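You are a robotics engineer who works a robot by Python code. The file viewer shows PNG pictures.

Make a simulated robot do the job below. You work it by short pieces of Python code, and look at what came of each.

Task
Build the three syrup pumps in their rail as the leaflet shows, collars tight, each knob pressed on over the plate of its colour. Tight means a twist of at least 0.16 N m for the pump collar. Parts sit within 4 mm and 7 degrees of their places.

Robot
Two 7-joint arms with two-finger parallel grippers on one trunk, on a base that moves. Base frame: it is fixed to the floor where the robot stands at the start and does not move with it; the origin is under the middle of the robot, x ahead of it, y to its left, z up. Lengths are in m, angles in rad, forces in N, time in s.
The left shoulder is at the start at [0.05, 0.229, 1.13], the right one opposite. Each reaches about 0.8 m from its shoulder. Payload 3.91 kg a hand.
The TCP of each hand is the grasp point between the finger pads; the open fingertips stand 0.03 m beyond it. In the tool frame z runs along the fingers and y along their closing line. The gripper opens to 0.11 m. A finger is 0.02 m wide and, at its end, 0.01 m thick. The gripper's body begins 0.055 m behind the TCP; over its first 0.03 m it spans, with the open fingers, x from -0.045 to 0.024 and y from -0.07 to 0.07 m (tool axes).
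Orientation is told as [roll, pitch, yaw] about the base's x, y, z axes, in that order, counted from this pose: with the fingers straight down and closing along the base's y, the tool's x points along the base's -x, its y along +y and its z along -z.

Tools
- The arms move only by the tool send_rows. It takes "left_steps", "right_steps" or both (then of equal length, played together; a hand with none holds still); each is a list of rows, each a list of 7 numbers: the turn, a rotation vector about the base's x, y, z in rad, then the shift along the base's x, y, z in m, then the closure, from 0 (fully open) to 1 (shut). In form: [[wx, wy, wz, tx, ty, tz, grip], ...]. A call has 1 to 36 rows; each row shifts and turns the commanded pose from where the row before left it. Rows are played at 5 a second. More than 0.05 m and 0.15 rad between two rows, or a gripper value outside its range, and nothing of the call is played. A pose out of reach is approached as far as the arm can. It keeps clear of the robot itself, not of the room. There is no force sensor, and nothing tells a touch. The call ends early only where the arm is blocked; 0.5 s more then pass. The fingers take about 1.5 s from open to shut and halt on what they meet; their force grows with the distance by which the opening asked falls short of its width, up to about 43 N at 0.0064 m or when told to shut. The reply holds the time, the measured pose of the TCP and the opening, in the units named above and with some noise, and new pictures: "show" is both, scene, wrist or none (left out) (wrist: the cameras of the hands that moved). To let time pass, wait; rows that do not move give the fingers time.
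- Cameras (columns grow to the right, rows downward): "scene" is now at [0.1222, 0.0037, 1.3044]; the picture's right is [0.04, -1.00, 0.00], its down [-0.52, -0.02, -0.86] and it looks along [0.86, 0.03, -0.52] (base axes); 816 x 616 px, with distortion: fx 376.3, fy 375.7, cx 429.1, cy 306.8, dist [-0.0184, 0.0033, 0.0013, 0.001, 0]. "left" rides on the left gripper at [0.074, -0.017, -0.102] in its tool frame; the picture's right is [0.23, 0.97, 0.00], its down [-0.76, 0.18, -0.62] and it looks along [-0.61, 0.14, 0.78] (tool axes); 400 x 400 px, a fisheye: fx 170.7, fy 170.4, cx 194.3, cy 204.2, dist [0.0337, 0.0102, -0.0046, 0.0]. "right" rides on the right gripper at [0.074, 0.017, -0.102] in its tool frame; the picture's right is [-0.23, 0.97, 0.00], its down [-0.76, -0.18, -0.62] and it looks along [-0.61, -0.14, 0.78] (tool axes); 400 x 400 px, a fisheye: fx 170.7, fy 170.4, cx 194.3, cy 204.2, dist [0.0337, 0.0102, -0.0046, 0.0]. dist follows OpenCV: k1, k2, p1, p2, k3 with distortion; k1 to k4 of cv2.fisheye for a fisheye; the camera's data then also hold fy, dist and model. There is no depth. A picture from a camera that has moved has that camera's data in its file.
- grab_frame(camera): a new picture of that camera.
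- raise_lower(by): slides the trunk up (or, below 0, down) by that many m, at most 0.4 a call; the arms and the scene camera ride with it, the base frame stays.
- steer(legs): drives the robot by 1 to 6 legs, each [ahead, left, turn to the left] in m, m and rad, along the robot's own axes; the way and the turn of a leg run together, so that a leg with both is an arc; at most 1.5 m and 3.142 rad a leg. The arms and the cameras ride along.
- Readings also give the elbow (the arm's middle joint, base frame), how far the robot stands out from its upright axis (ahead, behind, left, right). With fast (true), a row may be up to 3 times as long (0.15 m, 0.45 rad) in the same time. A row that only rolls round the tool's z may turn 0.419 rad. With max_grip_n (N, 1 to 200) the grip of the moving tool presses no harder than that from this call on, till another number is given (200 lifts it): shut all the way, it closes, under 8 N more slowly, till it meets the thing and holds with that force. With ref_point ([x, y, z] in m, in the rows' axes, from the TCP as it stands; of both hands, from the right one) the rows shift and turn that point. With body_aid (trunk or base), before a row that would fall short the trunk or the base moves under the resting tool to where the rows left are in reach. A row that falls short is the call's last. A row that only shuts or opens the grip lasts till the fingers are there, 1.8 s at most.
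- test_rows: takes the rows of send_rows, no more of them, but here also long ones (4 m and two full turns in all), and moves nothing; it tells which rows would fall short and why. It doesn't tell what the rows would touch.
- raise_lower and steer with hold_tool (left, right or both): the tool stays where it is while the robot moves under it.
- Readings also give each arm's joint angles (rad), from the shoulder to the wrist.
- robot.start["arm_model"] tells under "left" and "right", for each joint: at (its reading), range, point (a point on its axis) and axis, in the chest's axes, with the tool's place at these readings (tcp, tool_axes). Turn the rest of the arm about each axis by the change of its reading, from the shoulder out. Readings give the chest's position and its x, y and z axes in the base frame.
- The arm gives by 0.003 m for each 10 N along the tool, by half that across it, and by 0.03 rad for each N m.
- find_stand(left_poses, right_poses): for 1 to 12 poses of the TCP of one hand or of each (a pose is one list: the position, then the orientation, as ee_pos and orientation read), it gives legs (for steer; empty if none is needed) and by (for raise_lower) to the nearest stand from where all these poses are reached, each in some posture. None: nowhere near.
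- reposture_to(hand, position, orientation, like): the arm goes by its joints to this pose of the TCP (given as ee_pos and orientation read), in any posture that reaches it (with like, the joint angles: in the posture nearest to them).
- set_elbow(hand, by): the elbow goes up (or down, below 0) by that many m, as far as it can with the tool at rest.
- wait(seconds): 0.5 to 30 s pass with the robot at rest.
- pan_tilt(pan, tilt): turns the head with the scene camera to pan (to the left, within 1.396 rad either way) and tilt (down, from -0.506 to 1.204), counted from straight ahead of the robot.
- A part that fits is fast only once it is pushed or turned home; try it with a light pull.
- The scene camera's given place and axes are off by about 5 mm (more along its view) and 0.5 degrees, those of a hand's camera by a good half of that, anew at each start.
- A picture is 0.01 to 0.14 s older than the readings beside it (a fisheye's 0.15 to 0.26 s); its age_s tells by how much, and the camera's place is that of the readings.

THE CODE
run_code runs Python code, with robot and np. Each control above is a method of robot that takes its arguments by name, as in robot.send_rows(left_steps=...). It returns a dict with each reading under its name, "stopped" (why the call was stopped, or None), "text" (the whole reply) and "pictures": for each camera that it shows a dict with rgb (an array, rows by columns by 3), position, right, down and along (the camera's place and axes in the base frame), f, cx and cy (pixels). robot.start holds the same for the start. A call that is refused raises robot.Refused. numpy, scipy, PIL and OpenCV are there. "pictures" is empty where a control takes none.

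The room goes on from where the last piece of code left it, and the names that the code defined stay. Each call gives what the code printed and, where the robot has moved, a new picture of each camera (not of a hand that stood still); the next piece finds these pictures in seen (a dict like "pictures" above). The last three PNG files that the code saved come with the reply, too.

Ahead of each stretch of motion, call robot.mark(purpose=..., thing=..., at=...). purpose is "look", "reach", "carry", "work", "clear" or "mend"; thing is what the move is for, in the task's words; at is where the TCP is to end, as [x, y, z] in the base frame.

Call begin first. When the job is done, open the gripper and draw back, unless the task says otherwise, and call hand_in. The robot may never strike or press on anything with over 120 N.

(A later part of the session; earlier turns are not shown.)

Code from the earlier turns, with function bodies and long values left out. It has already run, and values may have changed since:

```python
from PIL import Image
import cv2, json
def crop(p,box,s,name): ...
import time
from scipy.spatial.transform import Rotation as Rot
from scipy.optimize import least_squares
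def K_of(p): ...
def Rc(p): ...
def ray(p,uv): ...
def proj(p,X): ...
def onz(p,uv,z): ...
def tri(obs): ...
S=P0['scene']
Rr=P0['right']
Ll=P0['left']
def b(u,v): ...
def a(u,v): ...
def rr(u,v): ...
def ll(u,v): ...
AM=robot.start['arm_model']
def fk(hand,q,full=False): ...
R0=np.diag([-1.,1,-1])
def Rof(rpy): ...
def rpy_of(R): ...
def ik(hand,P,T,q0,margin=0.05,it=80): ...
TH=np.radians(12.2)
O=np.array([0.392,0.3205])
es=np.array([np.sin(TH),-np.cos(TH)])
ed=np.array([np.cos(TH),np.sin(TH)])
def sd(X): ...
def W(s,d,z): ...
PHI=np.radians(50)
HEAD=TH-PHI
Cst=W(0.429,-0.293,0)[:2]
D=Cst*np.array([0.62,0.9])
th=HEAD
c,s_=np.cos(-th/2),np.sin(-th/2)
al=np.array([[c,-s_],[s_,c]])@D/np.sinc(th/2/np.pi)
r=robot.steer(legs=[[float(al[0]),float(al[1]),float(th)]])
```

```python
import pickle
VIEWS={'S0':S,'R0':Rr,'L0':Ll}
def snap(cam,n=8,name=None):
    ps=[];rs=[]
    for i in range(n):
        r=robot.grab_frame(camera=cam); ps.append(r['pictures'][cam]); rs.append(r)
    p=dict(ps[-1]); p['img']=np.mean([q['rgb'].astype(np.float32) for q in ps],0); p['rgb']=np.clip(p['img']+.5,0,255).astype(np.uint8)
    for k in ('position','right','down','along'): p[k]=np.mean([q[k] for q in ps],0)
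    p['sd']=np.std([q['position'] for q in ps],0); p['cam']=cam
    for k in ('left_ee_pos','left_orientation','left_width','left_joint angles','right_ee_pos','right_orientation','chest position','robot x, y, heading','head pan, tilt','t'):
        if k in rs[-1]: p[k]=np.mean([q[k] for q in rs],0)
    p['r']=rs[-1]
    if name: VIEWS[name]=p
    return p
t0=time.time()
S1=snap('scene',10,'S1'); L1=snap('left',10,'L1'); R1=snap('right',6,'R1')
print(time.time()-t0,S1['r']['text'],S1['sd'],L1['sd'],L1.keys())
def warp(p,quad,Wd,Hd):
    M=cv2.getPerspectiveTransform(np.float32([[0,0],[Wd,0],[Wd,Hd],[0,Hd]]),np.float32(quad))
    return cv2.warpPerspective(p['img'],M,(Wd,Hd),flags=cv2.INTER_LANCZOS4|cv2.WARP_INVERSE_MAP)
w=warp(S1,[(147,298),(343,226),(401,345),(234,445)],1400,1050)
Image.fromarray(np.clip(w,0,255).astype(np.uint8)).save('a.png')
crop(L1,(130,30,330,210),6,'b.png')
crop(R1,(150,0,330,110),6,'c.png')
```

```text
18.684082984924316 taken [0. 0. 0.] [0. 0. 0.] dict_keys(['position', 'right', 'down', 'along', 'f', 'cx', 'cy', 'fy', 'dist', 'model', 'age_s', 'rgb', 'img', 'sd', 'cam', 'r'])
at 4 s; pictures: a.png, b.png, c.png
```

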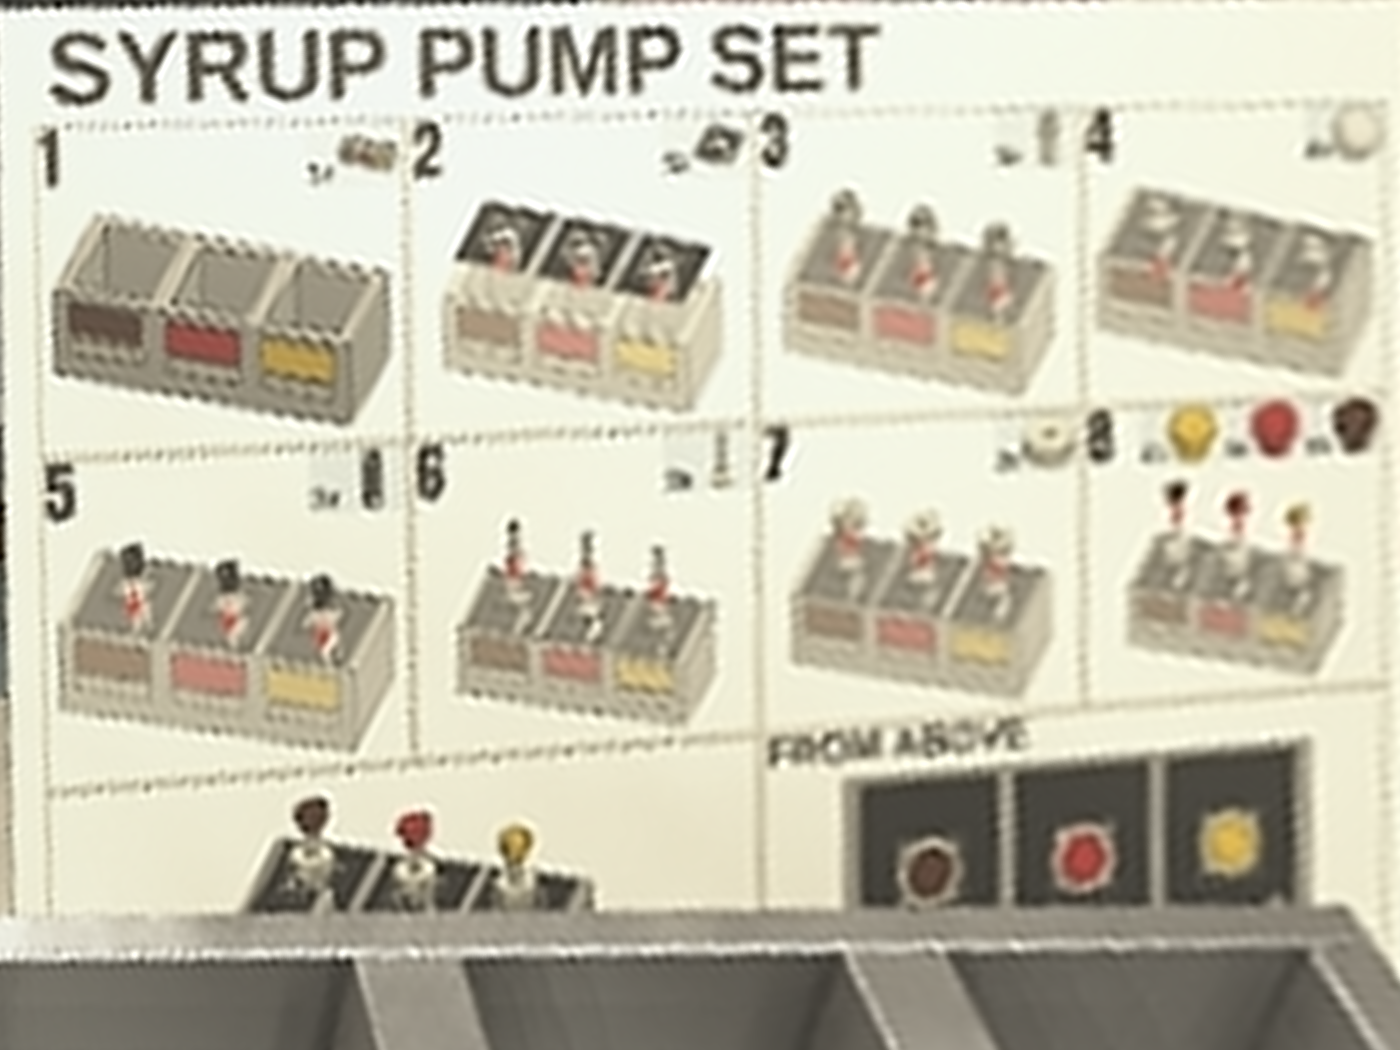

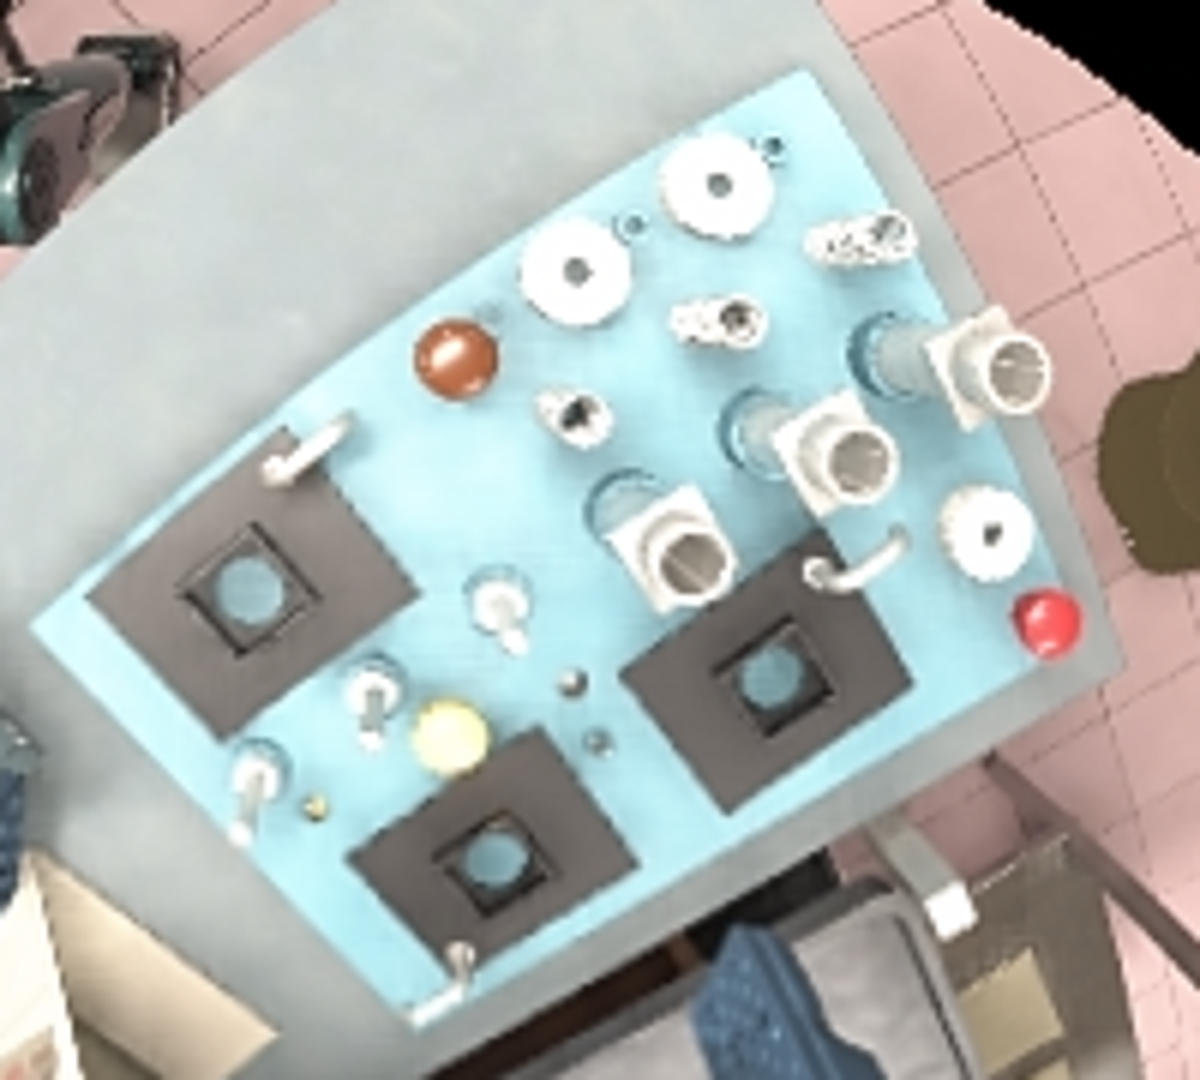

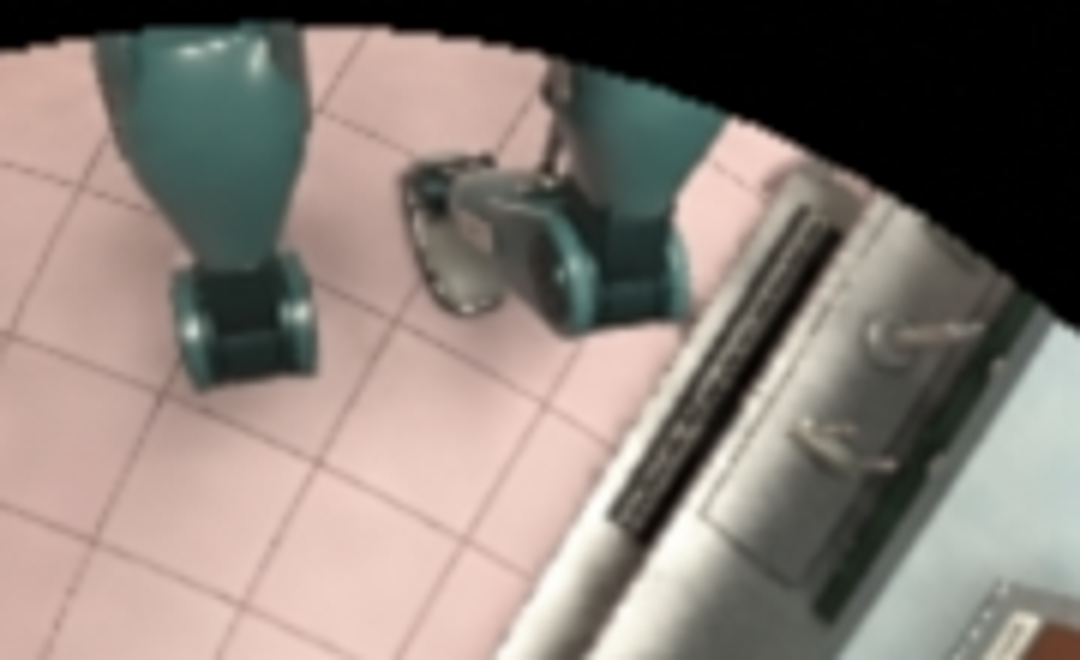

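```python
def r1(u,v): return np.array((150+u/6-.5,v/6-.5))
for z in (0.45,0.47,0.49): print(z,sd(onz(R1,r1(682,320),z)),sd(onz(R1,r1(692,290),z)))
for z in (0.38,0.40,0.42): print('shelf',z,sd(onz(R1,r1(745,380),z)),sd(onz(R1,r1(600,630),z)),sd(onz(R1,r1(880,200),z)))
print('table edge',sd(onz(L1,(130+10/6,30+272/6),0.79)),sd(onz(L1,(130+330/6,30+3/6),0.79)),sd(onz(S1,(572,322),.79)),sd(onz(S1,(260,612),.79)))
crop(L1,(30,0,230,130),6,'b.png')
print(sd([0.1199,-0.1494]),sd([0.1248,-0.1445]))
```

```text
0.45 [ 0.4068 -0.0951  0.45  ] [ 0.3795 -0.1014  0.45  ]
0.47 [ 0.4142 -0.0996  0.47  ] [ 0.3876 -0.1057  0.47  ]
0.49 [ 0.4216 -0.104   0.49  ] [ 0.3956 -0.11    0.49  ]
shelf 0.38 [ 0.3911 -0.005   0.38  ] [0.6625 0.0076 0.38  ] [0.1544 0.0075 0.38  ]
shelf 0.4 [ 0.3983 -0.011   0.4   ] [0.6639 0.0013 0.4   ] [0.1666 0.0013 0.4   ]
shelf 0.42 [ 0.4055 -0.017   0.42  ] [ 0.6654 -0.0049  0.42  ] [ 0.1789 -0.005   0.42  ]
table edge [0.3723 0.0049 0.79  ] [0.1861 0.0013 0.79  ] [1.3666 0.0078 0.79  ] [0.4928 0.0073 0.79  ]
[ 0.4018 -0.3653] [ 0.398  -0.3594]
at 4 s; pictures: b.png
```

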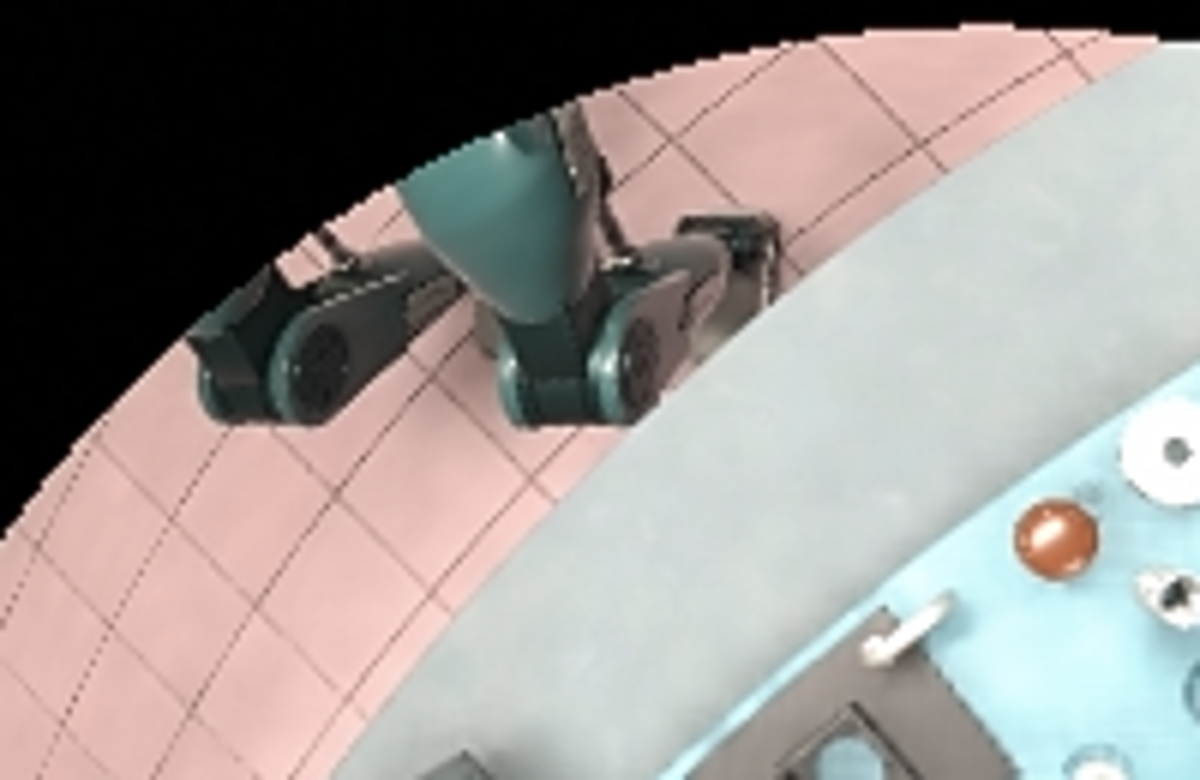

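```python
r=robot.steer(legs=[[0.065,0.029,0.0]]); print(r['text'])
robot.mark(purpose='look',thing='leaflet and rail',at=list(map(float,r['left_ee_pos'])))
r=robot.pan_tilt(pan=0.55,tilt=0.85); print(r['text'])
S2=snap('scene',8,'S2'); L2=snap('left',8,'L2'); R2=snap('right',4,'R2')
print(sd(r['chest position']))
```

```text
t: 4.9
left_ee_pos: [0.7269, 0.0457, 1.1918]
left_orientation: [0.0, 0.0, -0.656]
left_width: 0.11
left_joint angles: [1.946, -0.138, 1.232, 1.768, -2.03, -1.854, -1.761]
left_elbow: [0.5852, -0.2039, 1.2897]
right_ee_pos: [0.3809, -0.5309, 1.222]
right_orientation: [0.001, 0.0, -0.655]
right_width: 0.1098
right_joint angles: [2.005, 0.74, -1.306, 1.805, -1.087, 2.011, -1.923]
right_elbow: [0.1463, -0.6567, 1.2781]
trunk travel left (down, up): [-0.391, 0.112]
robot x, y, heading: [0.1954, -0.1579, -0.658]
stands out: [0.421, 0.295, 0.559, 0.491]
chest position: [0.192, -0.1604, 1.1703]
chest axes: [[0.7927, -0.6096, -0.0005], [0.6096, 0.7927, -0.0003], [0.0006, -0.0001, 1.0]]
head pan, tilt: [0.04, 0.543]
t: 6.2
left_ee_pos: [0.7268, 0.0456, 1.1922]
left_orientation: [0.0, 0.0, -0.656]
left_width: 0.11
left_joint angles: [1.946, -0.138, 1.232, 1.768, -2.03, -1.854, -1.759]
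left_elbow: [0.5852, -0.2039, 1.2897]
right_ee_pos: [0.3808, -0.5309, 1.2222]
right_orientation: [0.001, 0.0, -0.655]
right_width: 0.1098
right_joint angles: [2.005, 0.74, -1.306, 1.805, -1.086, 2.011, -1.923]
right_elbow: [0.1463, -0.6567, 1.2781]
trunk travel left (down, up): [-0.391, 0.112]
robot x, y, heading: [0.1958, -0.158, -0.658]
stands out: [0.421, 0.295, 0.559, 0.491]
chest position: [0.1919, -0.1604, 1.1703]
chest axes: [[0.7927, -0.6097, 0.0], [0.6097, 0.7927, 0.0], [0.0, 0.0, 1.0]]
head pan, tilt: [0.548, 0.848]
[ 0.4278 -0.2972  1.1703]
at 6 s; pictures: scene, right, left
```

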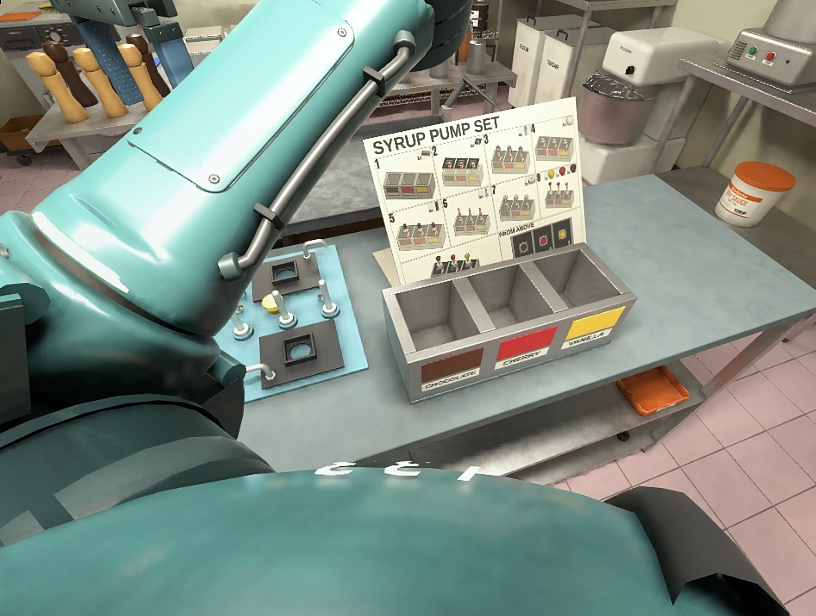

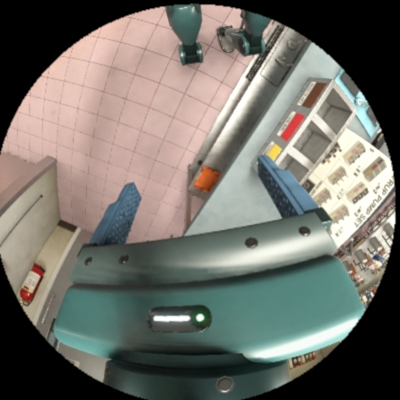

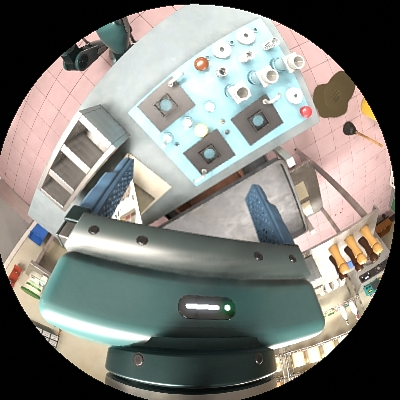

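```python
crop(S2,(415,205,600,290),7,'a.png')
crop(S2,(355,90,595,250),5.5,'b.png')
crop(S2,(225,230,385,410),6,'c.png')
```

```text
at 6 s; pictures: a.png, b.png, c.png
```

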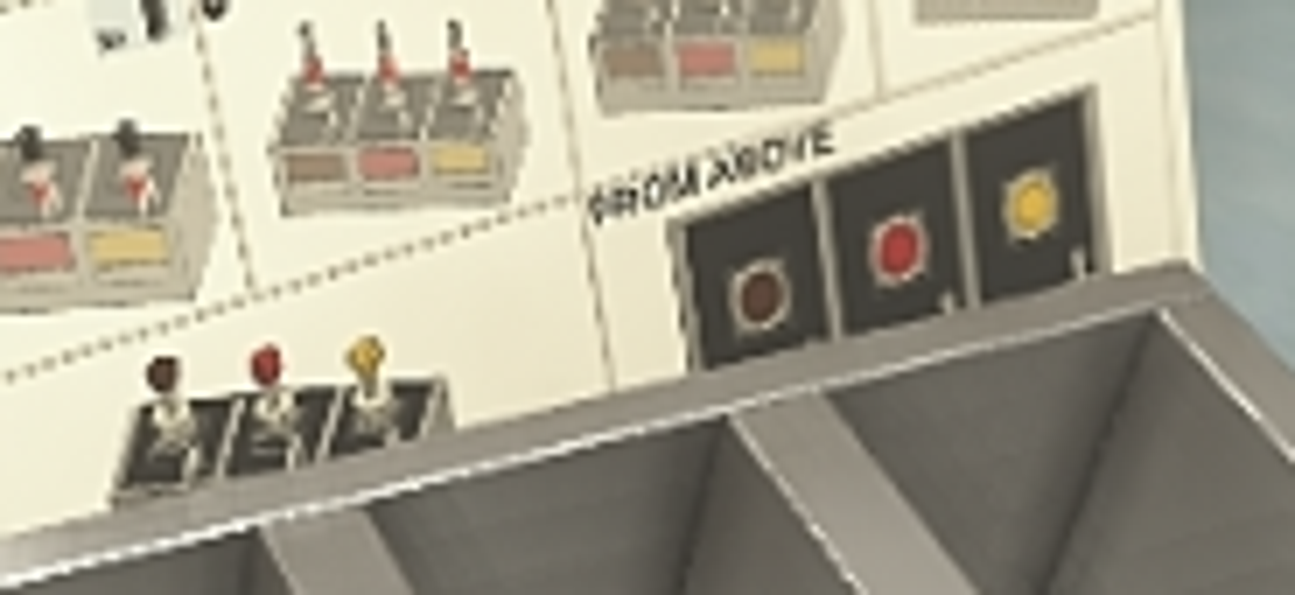

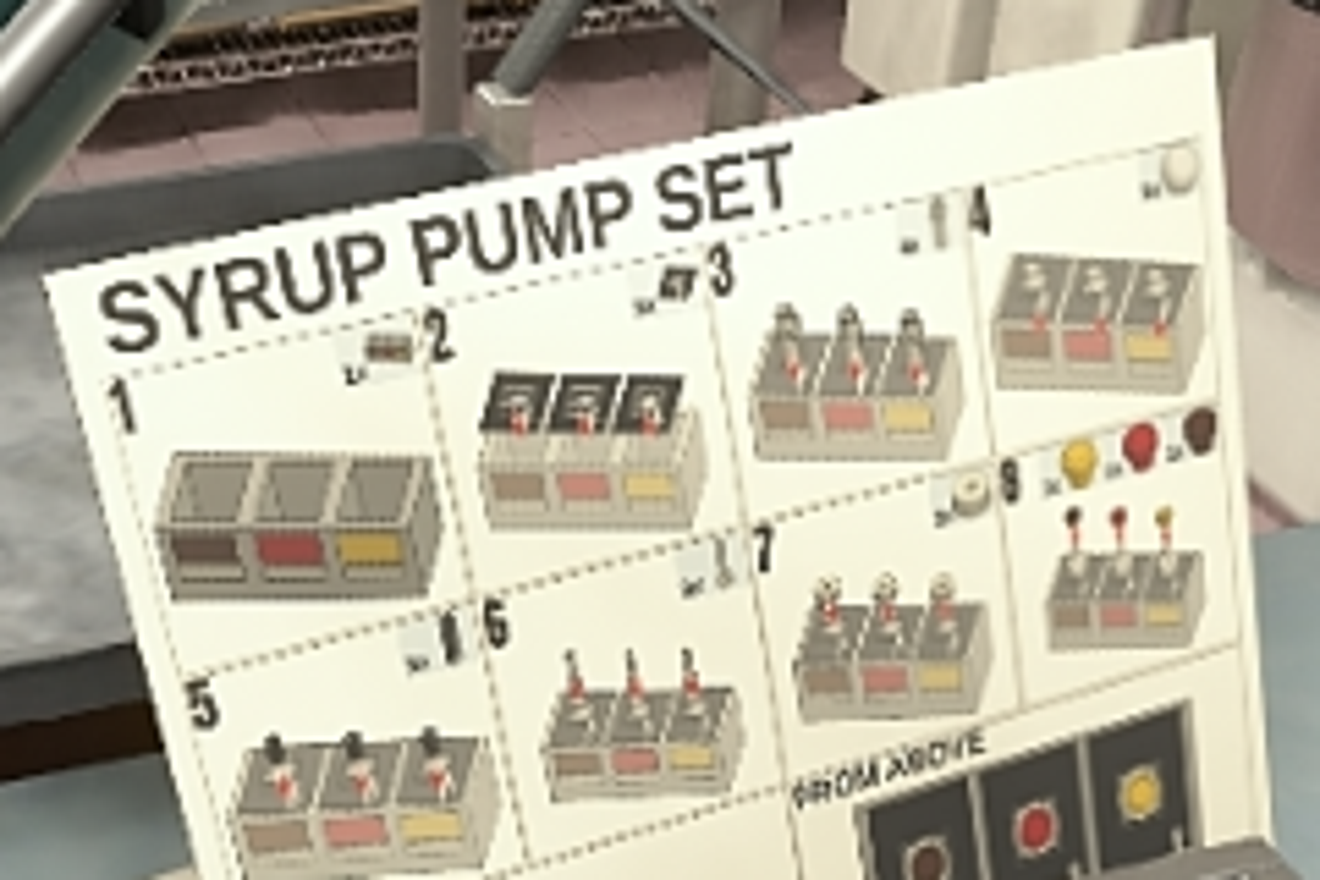

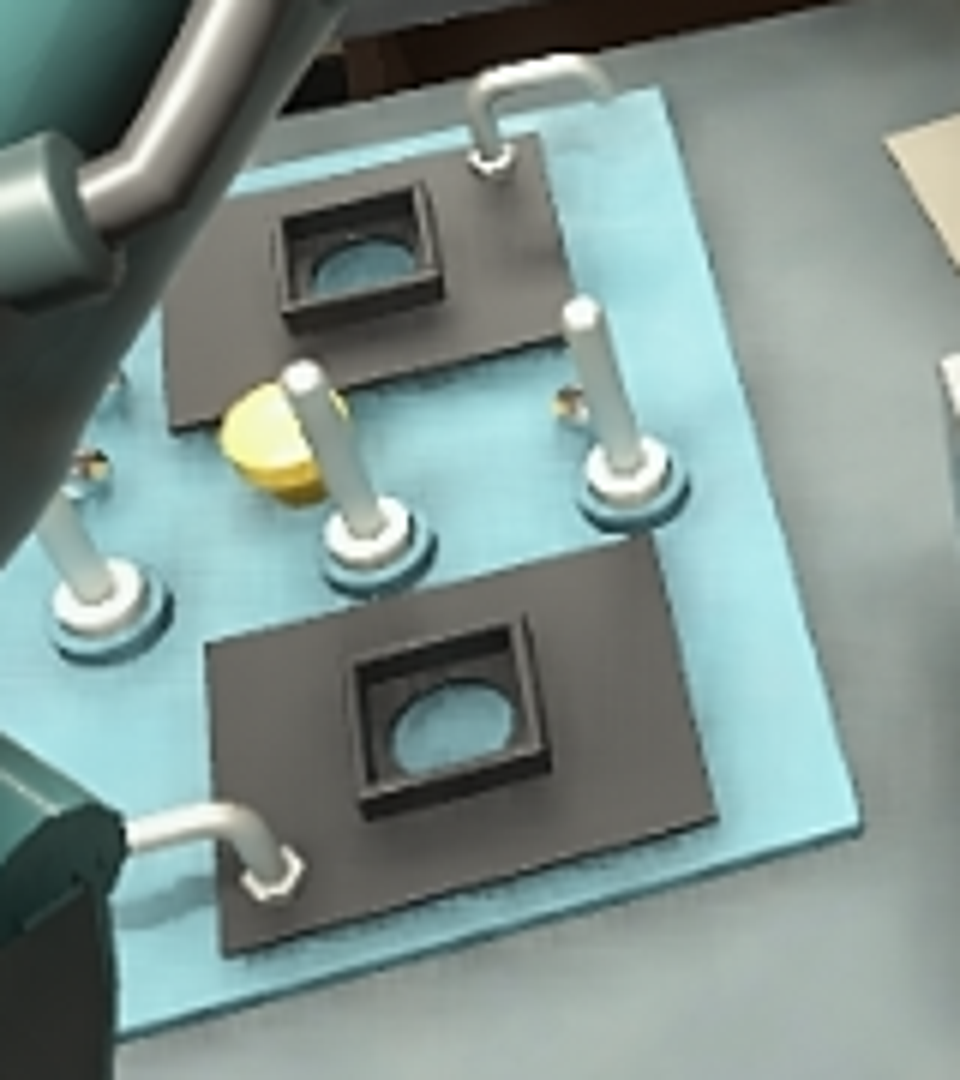

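```python
crop(S2,(370,230,650,410),4.6,'a.png')
crop(L2,(120,10,330,200),6,'b.png')
crop(L2,(30,95,150,225),8,'c.png')
print(L2['position'],L2['along'],L1['position'])
```

```text
[0.6582 0.0777 1.2951] [ 0.5688 -0.2578 -0.7811] [0.5894 0.0938 1.2948]
at 6 s; pictures: a.png, b.png, c.png
```

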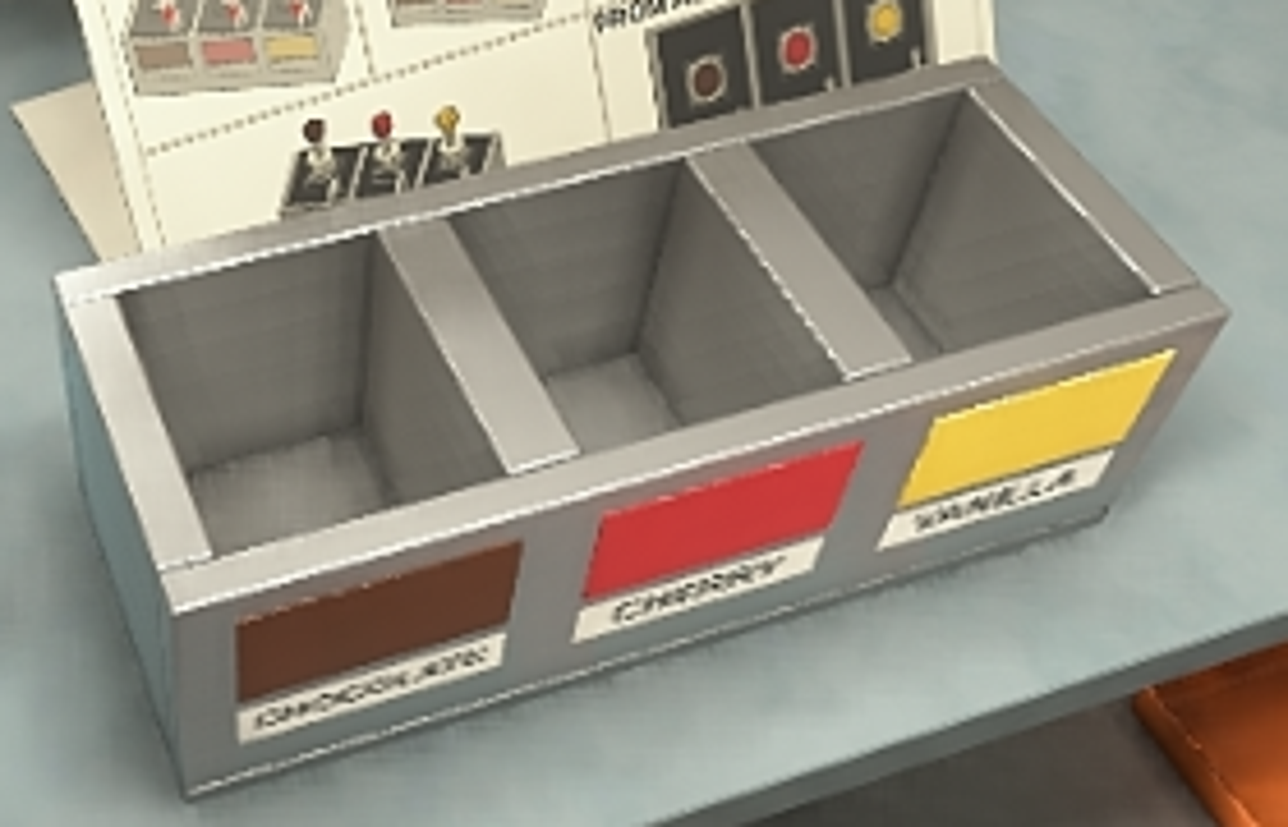

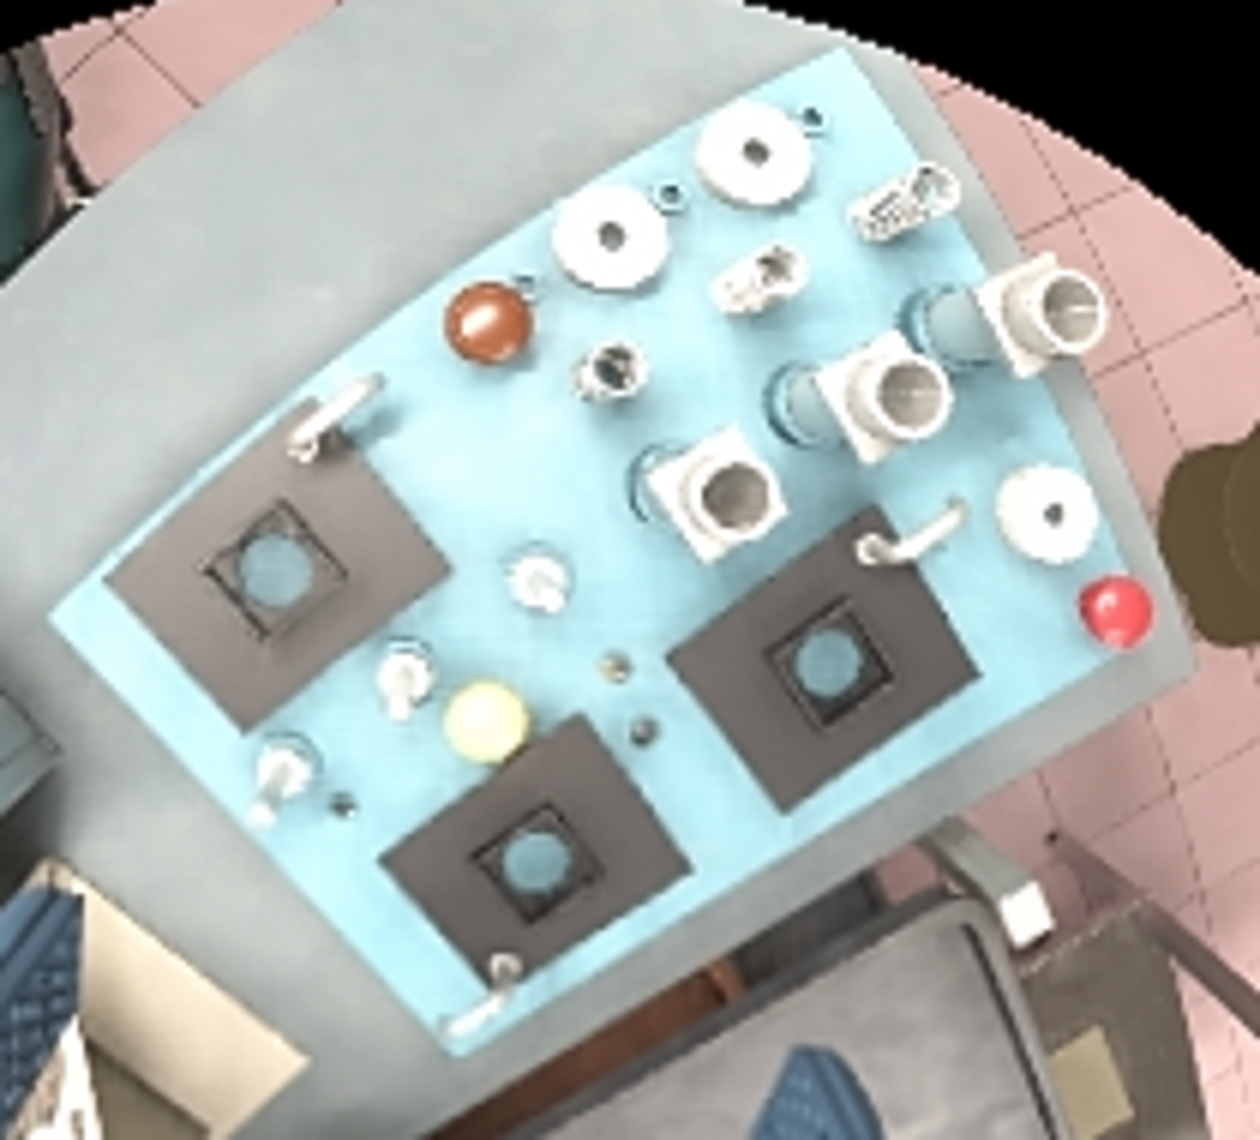

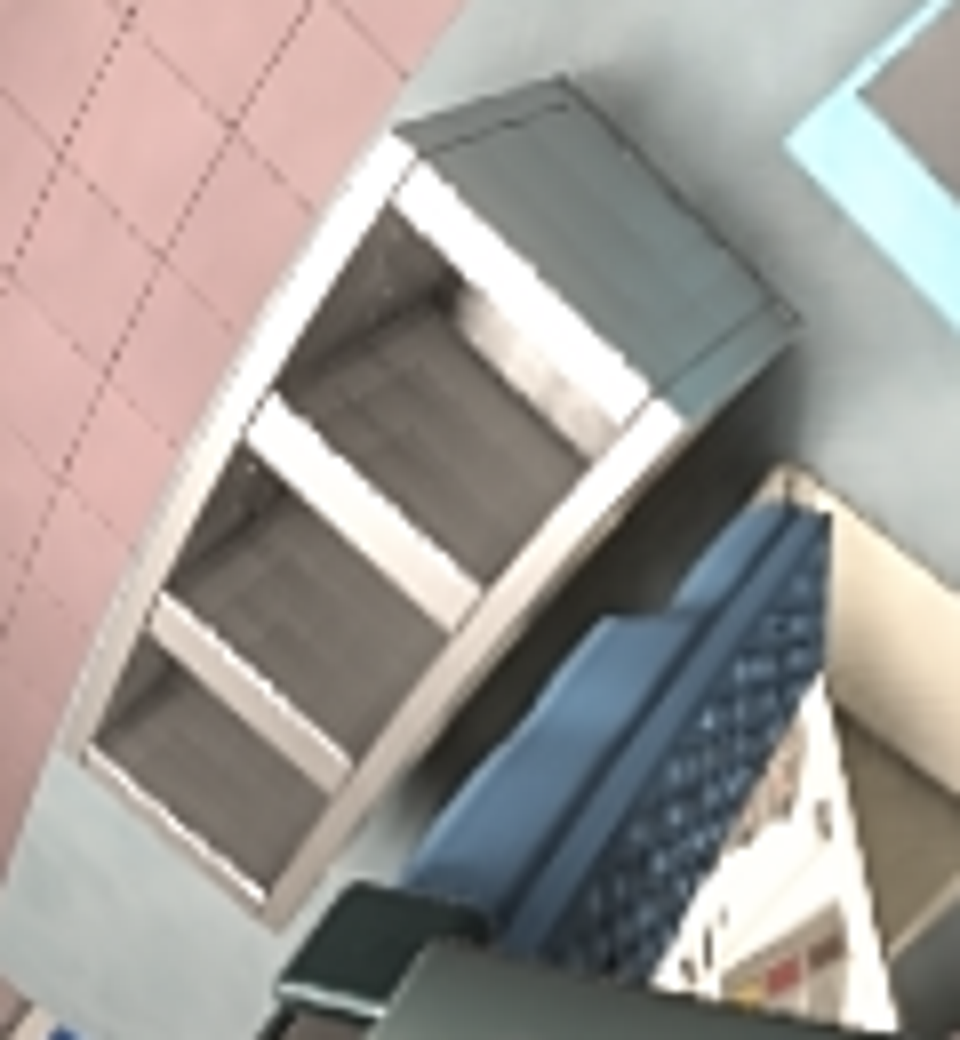

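```python
CAL={c:np.zeros(6) for c in ('scene','left','right')}
for k,v in VIEWS.items():
    v['cam']={'S':'scene','L':'left','R':'right'}[k[0]]
    if 'img' not in v: v['img']=v['rgb'].astype(np.float32)
def cal(p,c=None):
    c=CAL[p['cam']] if c is None else c
    R=Rc(p); q=dict(p); q['position']=p['position']+R@c[:3]; R2=R@Rot.from_rotvec(c[3:6]).as_matrix()
    q['right'],q['down'],q['along']=R2.T; return q
def cc(x0,y0,s): return lambda u,v: np.array((x0+u/s-.5,y0+v/s-.5))
fS0b=cc(235,290,4.5);fS0a=cc(490,290,4.3);fL1=cc(130,30,6);fS2c=cc(225,230,6);fS2a=cc(370,230,4.6);fL2=cc(120,10,6);fL2c=cc(30,95,8);fR0=cc(100,130,4.5);fL0=cc(0,90,5)
OBS={}
def ob(n,v,uv): OBS.setdefault(n,[]).append((v,np.array(uv,float)))
for n,l in {
 'trFR':[('S0',fS0b(1229,503)),('L1',fL1(29,627)),('S2',fS2c(862,822)),('L2',fL2(47,618)),('R0',fR0(572,245))],
 'trFL':[('S0',fS0b(55,657)),('L1',fL1(806,66)),('L2',fL2(843,45)),('R0',fR0(1086,52))],
 'trBR':[('S0',fS0b(1025,87)),('L1',fL1(419,1029)),('S2',fS2c(660,87)),('L2',fL2(458,1061))],
 'l1FR':[('S0',fS0b(1141,481)),('L1',fL1(85,597)),('S2',fS2c(717,817)),('L2',fL2(103,579)),('L0',fL0(199,482))],
 'l1FL':[('S0',fS0b(833,520)),('L1',fL1(284,424)),('S2',fS2c(224,953)),('L2',fL2(311,396))],
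 'l1BL':[('S0',fS0b(797,352)),('L1',fL1(421,595)),('S2',fS2c(204,645)),('L2',fL2(454,572)),('L0',fL0(350,578))],
 'l1BR':[('S0',fS0b(1076,322)),('L1',fL1(222,743)),('S2',fS2c(650,535)),('L2',fL2(245,735))],
 'l2FL':[('S0',fS0b(753,236)),('L1',fL1(540,724)),('S2',fS2c(168,430)),('L2',fL2(582,712))],
 'l2FR':[('S0',fS0b(1005,208)),('L1',fL1(344,859)),('L2',fL2(376,861))],
 'l2BL':[('S0',fS0b(730,126)),('L1',fL1(641,866)),('L2',fL2(695,871))],
 'l2BR':[('S0',fS0b(960,104)),('S2',fS2c(538,132))],
 'l3FR':[('S0',fS0b(660,248)),('L1',fL1(618,676)),('L2',fL2(665,656))],
 'l3BR':[('S0',fS0b(632,136)),('L1',fL1(729,816)),('L2',fL2(785,816))],
 'l3BL':[('L1',fL1(915,684)),('L2',fL2(983,677))],
 'c1':[('S0',fS0b(262,539)),('L1',fL1(719,185)),('L2',fL2(756,151)),('R0',fR0(1032,121))],
 'c2':[('S0',fS0b(462,513)),('L1',fL1(577,270)),('L2',fL2(612,236)),('R0',fR0(954,151))],
 'c3':[('S0',fS0b(228,229)),('L1',fL1(992,534)),('L2',fL2(1054,514))],
 'cy1':[('S0',fS0b(160,178)),('L1',fL1(1016,373)),('L2',fL2(1071,311))],
 'cy2':[('S0',fS0b(350,160)),('L1',fL1(860,463)),('L2',fL2(911,395))],
 'cy3':[('S0',fS0b(539,142)),('L1',fL1(694,562)),('L2',fL2(736,496))],
 'p1':[('S0',fS0b(722,203)),('L1',fL1(514,641)),('L2',fL2(549,598))],
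 'p2':[('S0',fS0b(895,186)),('L1',fL1(371,739)),('L2',fL2(400,706)),('S2',fS2c(303,377))],
 'p3':[('S0',fS0b(1058,170)),('L1',fL1(241,832)),('L2',fL2(260,814)),('S2',fS2c(582,312))],
 'b1':[('S0',fS0b(704,252)),('L1',fL1(573,681)),('L2',fL2(616,667)),('S2',fS2c(88,470))],
 'b2':[('S0',fS0b(706,208)),('L1',fL1(598,742)),('L2',fL2(643,731))],
 'b3':[('S0',fS0b(1010,248)),('L1',fL1(316,806)),('L2',fL2(343,803)),('S2',fS2c(571,408))],
 'sp1':[('S0',fS0b(161,366)),('L1',fL1(889,232)),('L2',fL2(932,187))],
 'sp2':[('S0',fS0b(358,345)),('L1',fL1(739,320)),('L2',fL2(778,268))],
 'sp3':[('S0',fS0b(553,324)),('L1',fL1(583,420)),('L2',fL2(617,367))],
 'kb':[('S0',fS0b(629,484)),('L1',fL1(457,360)),('L2',fL2(489,323))],
 'ky':[('S0',fS0b(838,236)),('L1',fL1(450,737)),('L2',fL2(487,721))],
 'kr':[('S0',fS0b(225,160)),('L1',fL1(1048,623)),('L2',fL2(1117,610))],
 'rFL':[('S0',fS0a(322,403)),('S2',fS2a(176,612)),('L2',fL2c(390,131))],
 'rBL':[('S0',fS0a(168,186)),('S2',fS2a(53,275)),('L2',fL2c(688,421))],
 'rBR':[('S0',fS0a(895,108)),('S2',fS2a(988,57)),('L2',fL2c(277,936))],
 'rFR':[('S0',fS0a(1160,290)),('S2',fS2a(1230,314))],
 'w1BL':[('S0',fS0a(220,200)),('S2',fS2a(116,295)),('L2',fL2c(592,464))],
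 'w1BR':[('S0',fS0a(419,180)),('S2',fS2a(379,231)),('L2',fL2c(486,588))],
 'w1FL':[('S0',fS0a(346,371)),('S2',fS2a(213,556)),('L2',fL2c(392,203))],
 'w1FR':[('S0',fS0a(569,342)),('S2',fS2a(509,474)),('L2',fL2c(275,389))],
 'w2BL':[('S0',fS0a(472,174)),('S2',fS2a(447,215)),('L2',fL2c(449,632))],
 'w2BR':[('S0',fS0a(657,152)),('S2',fS2a(686,157)),('L2',fL2c(355,763))],
 'w2FL':[('S0',fS0a(628,333)),('S2',fS2a(581,453)),('L2',fL2c(246,437))],
 'w2FR':[('S0',fS0a(838,305)),('S2',fS2a(845,381)),('L2',fL2c(163,589))],
 'w3BL':[('S0',fS0a(708,147)),('S2',fS2a(746,143)),('L2',fL2c(331,798))],
 'w3BR':[('S0',fS0a(882,127)),('S2',fS2a(966,90)),('L2',fL2c(270,896))],
 'w3FL':[('S0',fS0a(894,297)),('S2',fS2a(913,362)),('L2',fL2c(148,627))],
 'w3FR':[('S0',fS0a(1090,271)),('S2',fS2a(1151,294)),('L2',fL2c(92,742))],
 }.items():
    for v,uv in l: ob(n,v,uv)
def BA(OBS):
    names=list(OBS); X0=np.array([tri([(cal(VIEWS[v]),uv) for v,uv in OBS[n]])[0] for n in names])
    byv={}
    for i,n in enumerate(names):
        for v,uv in OBS[n]: byv.setdefault(v,[[],[]]); byv[v][0].append(i); byv[v][1].append(uv)
    cams=['scene','left','right']; sg={'scene':[.004,.004,.007,.006,.006,.006],'left':[.002,.002,.003,.004,.004,.004],'right':[.002,.002,.003,.004,.004,.004]}
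    def res(x):
        C=dict(zip(cams,x[:18].reshape(3,6))); X=x[18:].reshape(-1,3); o=[]
        for v,(ii,uv) in byv.items(): o.append((proj(cal(VIEWS[v],C[VIEWS[v]['cam']]),X[ii])-np.array(uv)).ravel()/0.35)
        return np.concatenate(o+[C[c]/sg[c] for c in cams])
    s=least_squares(res,np.r_[np.concatenate([CAL[c] for c in cams]),X0.ravel()],x_scale=0.001,loss='soft_l1')
    cov=np.linalg.inv(s.jac.T@s.jac)
    print('rms px',np.sqrt(np.mean(s.fun[:-18]**2))*.35); print(s.x[:18].reshape(3,6)); print(np.sqrt(np.diag(cov))[:18].reshape(3,6))
    for c,v in zip(cams,s.x[:18].reshape(3,6)): CAL[c]=v.copy()
    return dict(zip(names,s.x[18:].reshape(-1,3)))
PT=BA(OBS)
for n in PT: print(n,sd(PT[n]),[ (v,tuple(np.round(proj(cal(VIEWS[v]),PT[n])-uv,1))) for v,uv in OBS[n] if np.abs(proj(cal(VIEWS[v]),PT[n])-uv).max()>0.6])
```

```text
rms px 0.40141812600458887
[[ 0.0047 -0.0008 -0.0042 -0.0036 -0.0063 -0.0063]
 [ 0.0006  0.0001 -0.0061 -0.0052  0.0036 -0.0035]
 [ 0.0005  0.0016  0.0009 -0.0076  0.0005 -0.0003]]
[[0.0015 0.0022 0.0022 0.0042 0.0018 0.0024]
 [0.0017 0.0017 0.0029 0.0038 0.0025 0.0022]
 [0.0018 0.0026 0.0025 0.0057 0.0032 0.0032]]
trFR [0.4848 0.1403 0.7945] []
trFL [0.0258 0.1318 0.7976] []
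trBR [0.4786 0.4706 0.7955] [('L2', (np.float64(-0.2), np.float64(-0.6)))]
l1FR [0.448  0.1475 0.8051] []
l1FL [0.3203 0.145  0.8062] []
l1BL [0.3185 0.248  0.807 ] []
l1BR [0.446  0.2498 0.8063] [('S0', (np.float64(-1.0), np.float64(-0.0)))]
l2FL [0.3087 0.3385 0.8062] []
l2FR [0.4369 0.3426 0.806 ] []
l2BL [0.3064 0.4434 0.8044] []
l2BR [0.4343 0.4449 0.8058] []
l3FR [0.2621 0.3381 0.8053] []
l3BR [0.2514 0.4434 0.8037] [('S0', (np.float64(-0.7), np.float64(0.0)))]
l3BL [0.122  0.4335 0.7989] []
c1 [0.1002 0.1607 0.8172] []
c2 [0.1757 0.1623 0.817 ] []
c3 [0.0565 0.3693 0.818 ] []
cy1 [0.0626 0.2693 0.9163] []
cy2 [0.1379 0.2707 0.9159] []
cy3 [0.2144 0.2713 0.9161] []
p1 [0.2906 0.2729 0.8749] []
p2 [0.367  0.2742 0.8748] []
p3 [0.4429 0.2755 0.8746] []
b1 [0.2839 0.3295 0.8056] [('S2', (np.float64(-0.7), np.float64(0.0)))]
b2 [0.2888 0.3627 0.8088] [('S0', (np.float64(0.8), np.float64(-0.0)))]
b3 [0.4298 0.3071 0.808 ] []
sp1 [0.0646 0.2078 0.8688] []
sp2 [0.1396 0.2094 0.8678] []
sp3 [0.2159 0.2116 0.8667] []
kb [0.2411 0.1662 0.8184] []
ky [0.3472 0.3129 0.8209] []
kr [0.0458 0.4276 0.821 ] []
rFL [0.5335 0.0575 0.9069] []
rBL [0.5303 0.1954 0.907 ] []
rBR [0.892  0.2011 0.906 ] []
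rFR [0.8901 0.0615 0.9085] []
w1BL [0.5477 0.1787 0.9096] [('L2', (np.float64(2.9), np.float64(-4.9)))]
w1BR [0.6405 0.1826 0.9063] [('L2', (np.float64(-0.2), np.float64(0.7)))]
w1FL [0.5494 0.0719 0.9075] [('L2', (np.float64(0.0), np.float64(-0.6)))]
w1FR [0.6421 0.0745 0.9058] []
w2BL [0.6649 0.1817 0.9078] []
w2BR [0.7564 0.1842 0.9072] []
w2FL [0.666  0.0743 0.9071] []
w2FR [0.7567 0.075  0.9078] []
w3BL [0.7804 0.1836 0.9079] []
w3BR [0.8735 0.1875 0.9057] []
w3FL [0.7822 0.076  0.9073] []
w3FR [0.8711 0.0762 0.9089] []
at 6 s; pictures: none, as the robot has not moved
```

```python
CH=np.array(r['chest position']); CR=np.array(r['chest axes']).T
print(CH,CR)
def toC(P,T): return CR.T@(P-CH),CR.T@T
def Rpsi(psi_deg): return Rof([0,0,TH+np.radians(psi_deg)])
LIM=np.array(AM['left']['range'])
def swivel(q):
    p,R,pts,axs=fk('left',q,True); Sx=pts[1];E=pts[3];Wp=pts[5]
    n=(Wp-Sx)/np.linalg.norm(Wp-Sx); up=np.array([0,0,1.])-n*n[2]; up/=np.linalg.norm(up); lf=np.cross(up,n)
    e=E-Sx; return np.degrees(np.arctan2(e@lf,e@up)),CH+CR@E
rng=np.random.default_rng(0)
def family(s,d,z,psi,n=50):
    P,T=toC(W(s,d,z),Rpsi(psi)); out=[]
    for i in range(n):
        q,e=ik('left',P,T,LIM[:,0]+rng.random(7)*(LIM[:,1]-LIM[:,0]),margin=0.1,it=60)
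        if e<1e-3: out.append((swivel(q)[0],q))
    out.sort(key=lambda t:(t[1][5]>0,t[0])); return out
print(swivel(np.array(r['left_joint angles'])))
for nm,a_ in dict(lid1=(0.383,0.198,0.84,-90),w1=(0.595,0.127,1.05,0),w3=(0.827,0.13,0.95,0),cyl1=(0.06,0.27,0.93,0)).items():
    print(nm)
    last=None
    for sw,q in family(*a_):
        if last is None or abs(sw-last)>14: print('  ',round(sw),np.round(q,2),sd(swivel(q)[1]).round(2)); last=sw
```

```text
[ 0.1919 -0.1604  1.1703] [[ 0.7927  0.6097  0.    ]
 [-0.6097  0.7927  0.    ]
 [ 0.      0.      1.    ]]
(np.float64(-87.00276371993556), array([ 0.583 , -0.2025,  1.2899]))
lid1
   -46 [ 1.91 -0.07  2.41  2.14 -1.42 -0.71 -2.7 ] [0.55 0.1  1.26]
   73 [ 1.28  1.62 -1.81  2.14  1.28 -1.12 -0.11] [0.12 0.15 1.16]
   125 [-0.34  0.79  0.31  2.14  0.87 -1.84 -0.49] [0.13 0.05 0.96]
   -69 [ 1.64 -0.3   2.15  2.14  1.84  1.07  0.54] [0.6  0.05 1.18]
   -41 [ 1.96 -0.01  2.46  2.15  1.69  0.63  0.43] [0.53 0.11 1.27]
   95 [-0.58  1.23  0.25  2.14 -2.    1.44  2.9 ] [0.1  0.11 1.08]
   120 [-0.38  0.86  0.29  2.14 -2.21  1.78  2.7 ] [0.12 0.06 0.98]
w1
   50 [-0.63  2.47  0.63  2.02  2.14 -1.12  1.73] [0.32 0.15 1.36]
   71 [ 2.2   0.88 -2.1   2.02  1.92 -1.39  1.87] [0.31 0.2  1.29]
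   102 [ 1.47  0.92 -1.21  2.02  1.64 -1.85  1.97] [0.32 0.22 1.16]
   50 [-0.63  2.47  0.63  2.02 -1.    1.12 -1.41] [0.32 0.15 1.36]
   78 [ 2.04  0.92 -1.9   2.02 -1.3   1.5  -1.23] [0.31 0.21 1.26]
   103 [ 1.45  0.91 -1.19  2.02 -1.51  1.86 -1.17] [0.32 0.22 1.15]
w3
   39 [ 1.89  0.02 -2.42  0.99  2.37 -1.14  1.51] [0.55 0.1  1.25]
   64 [ 1.73  0.15 -2.02  0.99  1.95 -1.31  1.63] [0.53 0.13 1.21]
   113 [ 1.34  0.16 -1.2   0.99  1.19 -1.71  1.63] [0.53 0.13 1.11]
   133 [ 1.19  0.08 -0.88  0.99  0.87 -1.85  1.54] [0.54 0.11 1.07]
   44 [ 1.87  0.05 -2.35  0.99 -0.85  1.16 -1.61] [0.55 0.1  1.25]
   85 [ 1.57  0.19 -1.68  0.99 -1.52  1.48 -1.47] [0.53 0.14 1.17]
   100 [ 1.44  0.19 -1.42  0.99 -1.75  1.61 -1.48] [0.53 0.14 1.13]
   118 [ 1.29  0.14 -1.11  0.99 -2.03  1.75 -1.53] [0.53 0.12 1.09]
cyl1
   -123 [ 0.95  0.64  1.63  1.64 -1.08 -1.9  -1.34] [0.34 0.19 1.03]
   -69 [ 1.81  0.72  1.75  1.64 -1.74 -1.22 -1.45] [0.34 0.22 1.22]
   -52 [-1.04  2.38 -1.38  1.64 -1.97 -1.01 -1.38] [0.31 0.2  1.27]
   -35 [-0.76  2.34 -1.38  1.64 -2.25 -0.83 -1.24] [0.27 0.18 1.31]
   31 [ 0.53  2.24 -1.55  1.64  2.32 -0.79 -0.05] [0.08 0.05 1.32]
   69 [ 1.29  2.26 -1.69  1.64  1.74 -1.22  0.21] [ 0.02 -0.01  1.22]
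   113 [ 2.11  2.35 -1.76  1.64  1.21 -1.79  0.15] [ 0.03 -0.02  1.06]
   -122 [0.97 0.64 1.64 1.64 2.04 1.89 1.79] [0.34 0.19 1.04]
   -94 [1.4  0.67 1.71 1.64 1.7  1.55 1.69] [0.36 0.22 1.13]
   -79 [1.64 0.7  1.74 1.64 1.53 1.36 1.68] [0.35 0.22 1.18]
   -47 [2.18 0.78 1.76 1.64 1.1  0.95 1.79] [0.3  0.2  1.29]
   -13 [-0.35  2.29 -1.41  1.64  0.38  0.65  2.24] [0.21 0.14 1.35]
   5 [-0.    2.26 -1.46  1.64 -0.14  0.63  2.62] [0.16 0.1  1.35]
at 6 s; pictures: none, as the robot has not moved
```

```python
def ik_sw(P,T,q0,sw):
    P,T=toC(P,T)
    def f(q):
        p,R=fk('left',q); return np.r_[(p-P)*10,Rot.from_matrix(T@R.T).as_rotvec()*3,(swivel(q)[0]-sw)*0.002]
    s=least_squares(f,np.clip(q0,LIM[:,0]+.06,LIM[:,1]-.06),bounds=(LIM[:,0]+.05,LIM[:,1]-.05)); return s.x,np.linalg.norm(s.fun[:6])
qnow=np.array(r['left_joint angles'])
for tgt in ((0.383,0.2,1.0,-90),(0.383,0.2,1.08,-90)):
  for sw in (85,105):
    q1,e=ik_sw(W(*tgt[:3]),Rpsi(tgt[3]),[1.28,1.62,-1.81,2.14,1.28,-1.12,-0.11],sw)
    print(tgt,sw,q1.round(2),e)
    for t in np.linspace(0,1,9):
        q=qnow+(q1-qnow)*t; p,R,pts,_=fk('left',q,True)
        print('   ',sd(CH+CR@p).round(2),'tilt',round(np.degrees(np.arccos(-R[2,2]))),'elbow',sd(CH+CR@pts[3]).round(2),'wrist',sd(CH+CR@pts[5]).round(2))
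```

```text
(0.383, 0.2, 1.0, -90) 85 [ 1.02  1.78 -1.01  2.26  1.67 -1.52 -0.2 ] 2.919706742314764e-13
    [0.34 0.27 1.19] tilt 0 elbow [0.55 0.08 1.29] wrist [0.34 0.27 1.38]
    [0.26 0.32 1.24] tilt 28 elbow [0.51 0.14 1.26] wrist [0.27 0.23 1.41]
    [0.19 0.34 1.33] tilt 57 elbow [0.46 0.18 1.23] wrist [0.24 0.19 1.43]
    [0.19 0.32 1.44] tilt 85 elbow [0.4  0.21 1.2 ] wrist [0.26 0.15 1.46]
    [0.29 0.31 1.51] tilt 104 elbow [0.33 0.22 1.17] wrist [0.31 0.13 1.46]
    [0.41 0.32 1.46] tilt 101 elbow [0.26 0.22 1.16] wrist [0.37 0.13 1.43]
    [0.49 0.33 1.31] tilt 75 elbow [0.2  0.2  1.16] wrist [0.42 0.16 1.36]
    [0.47 0.3  1.13] tilt 39 elbow [0.14 0.16 1.17] wrist [0.42 0.19 1.28]
code16:14: RuntimeWarning: invalid value encountered in arccos
  print('   ',sd(CH+CR@p).round(2),'tilt',round(np.degrees(np.arccos(-R[2,2]))),'elbow',sd(CH+CR@pts[3]).round(2),'wrist',sd(CH+CR@pts[5]).round(2))
Traceback (most recent call last):
  File "code16", line 14, in <module>
    print('   ',sd(CH+CR@p).round(2),'tilt',round(np.degrees(np.arccos(-R[2,2]))),'elbow',sd(CH+CR@pts[3]).round(2),'wrist',sd(CH+CR@pts[5]).round(2))
                                            ~~~~~^^^^^^^^^^^^^^^^^^^^^^^^^^^^^^^^
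ValueError: cannot convert float NaN to integer
at 6 s; pictures: none, as the robot has not moved
```

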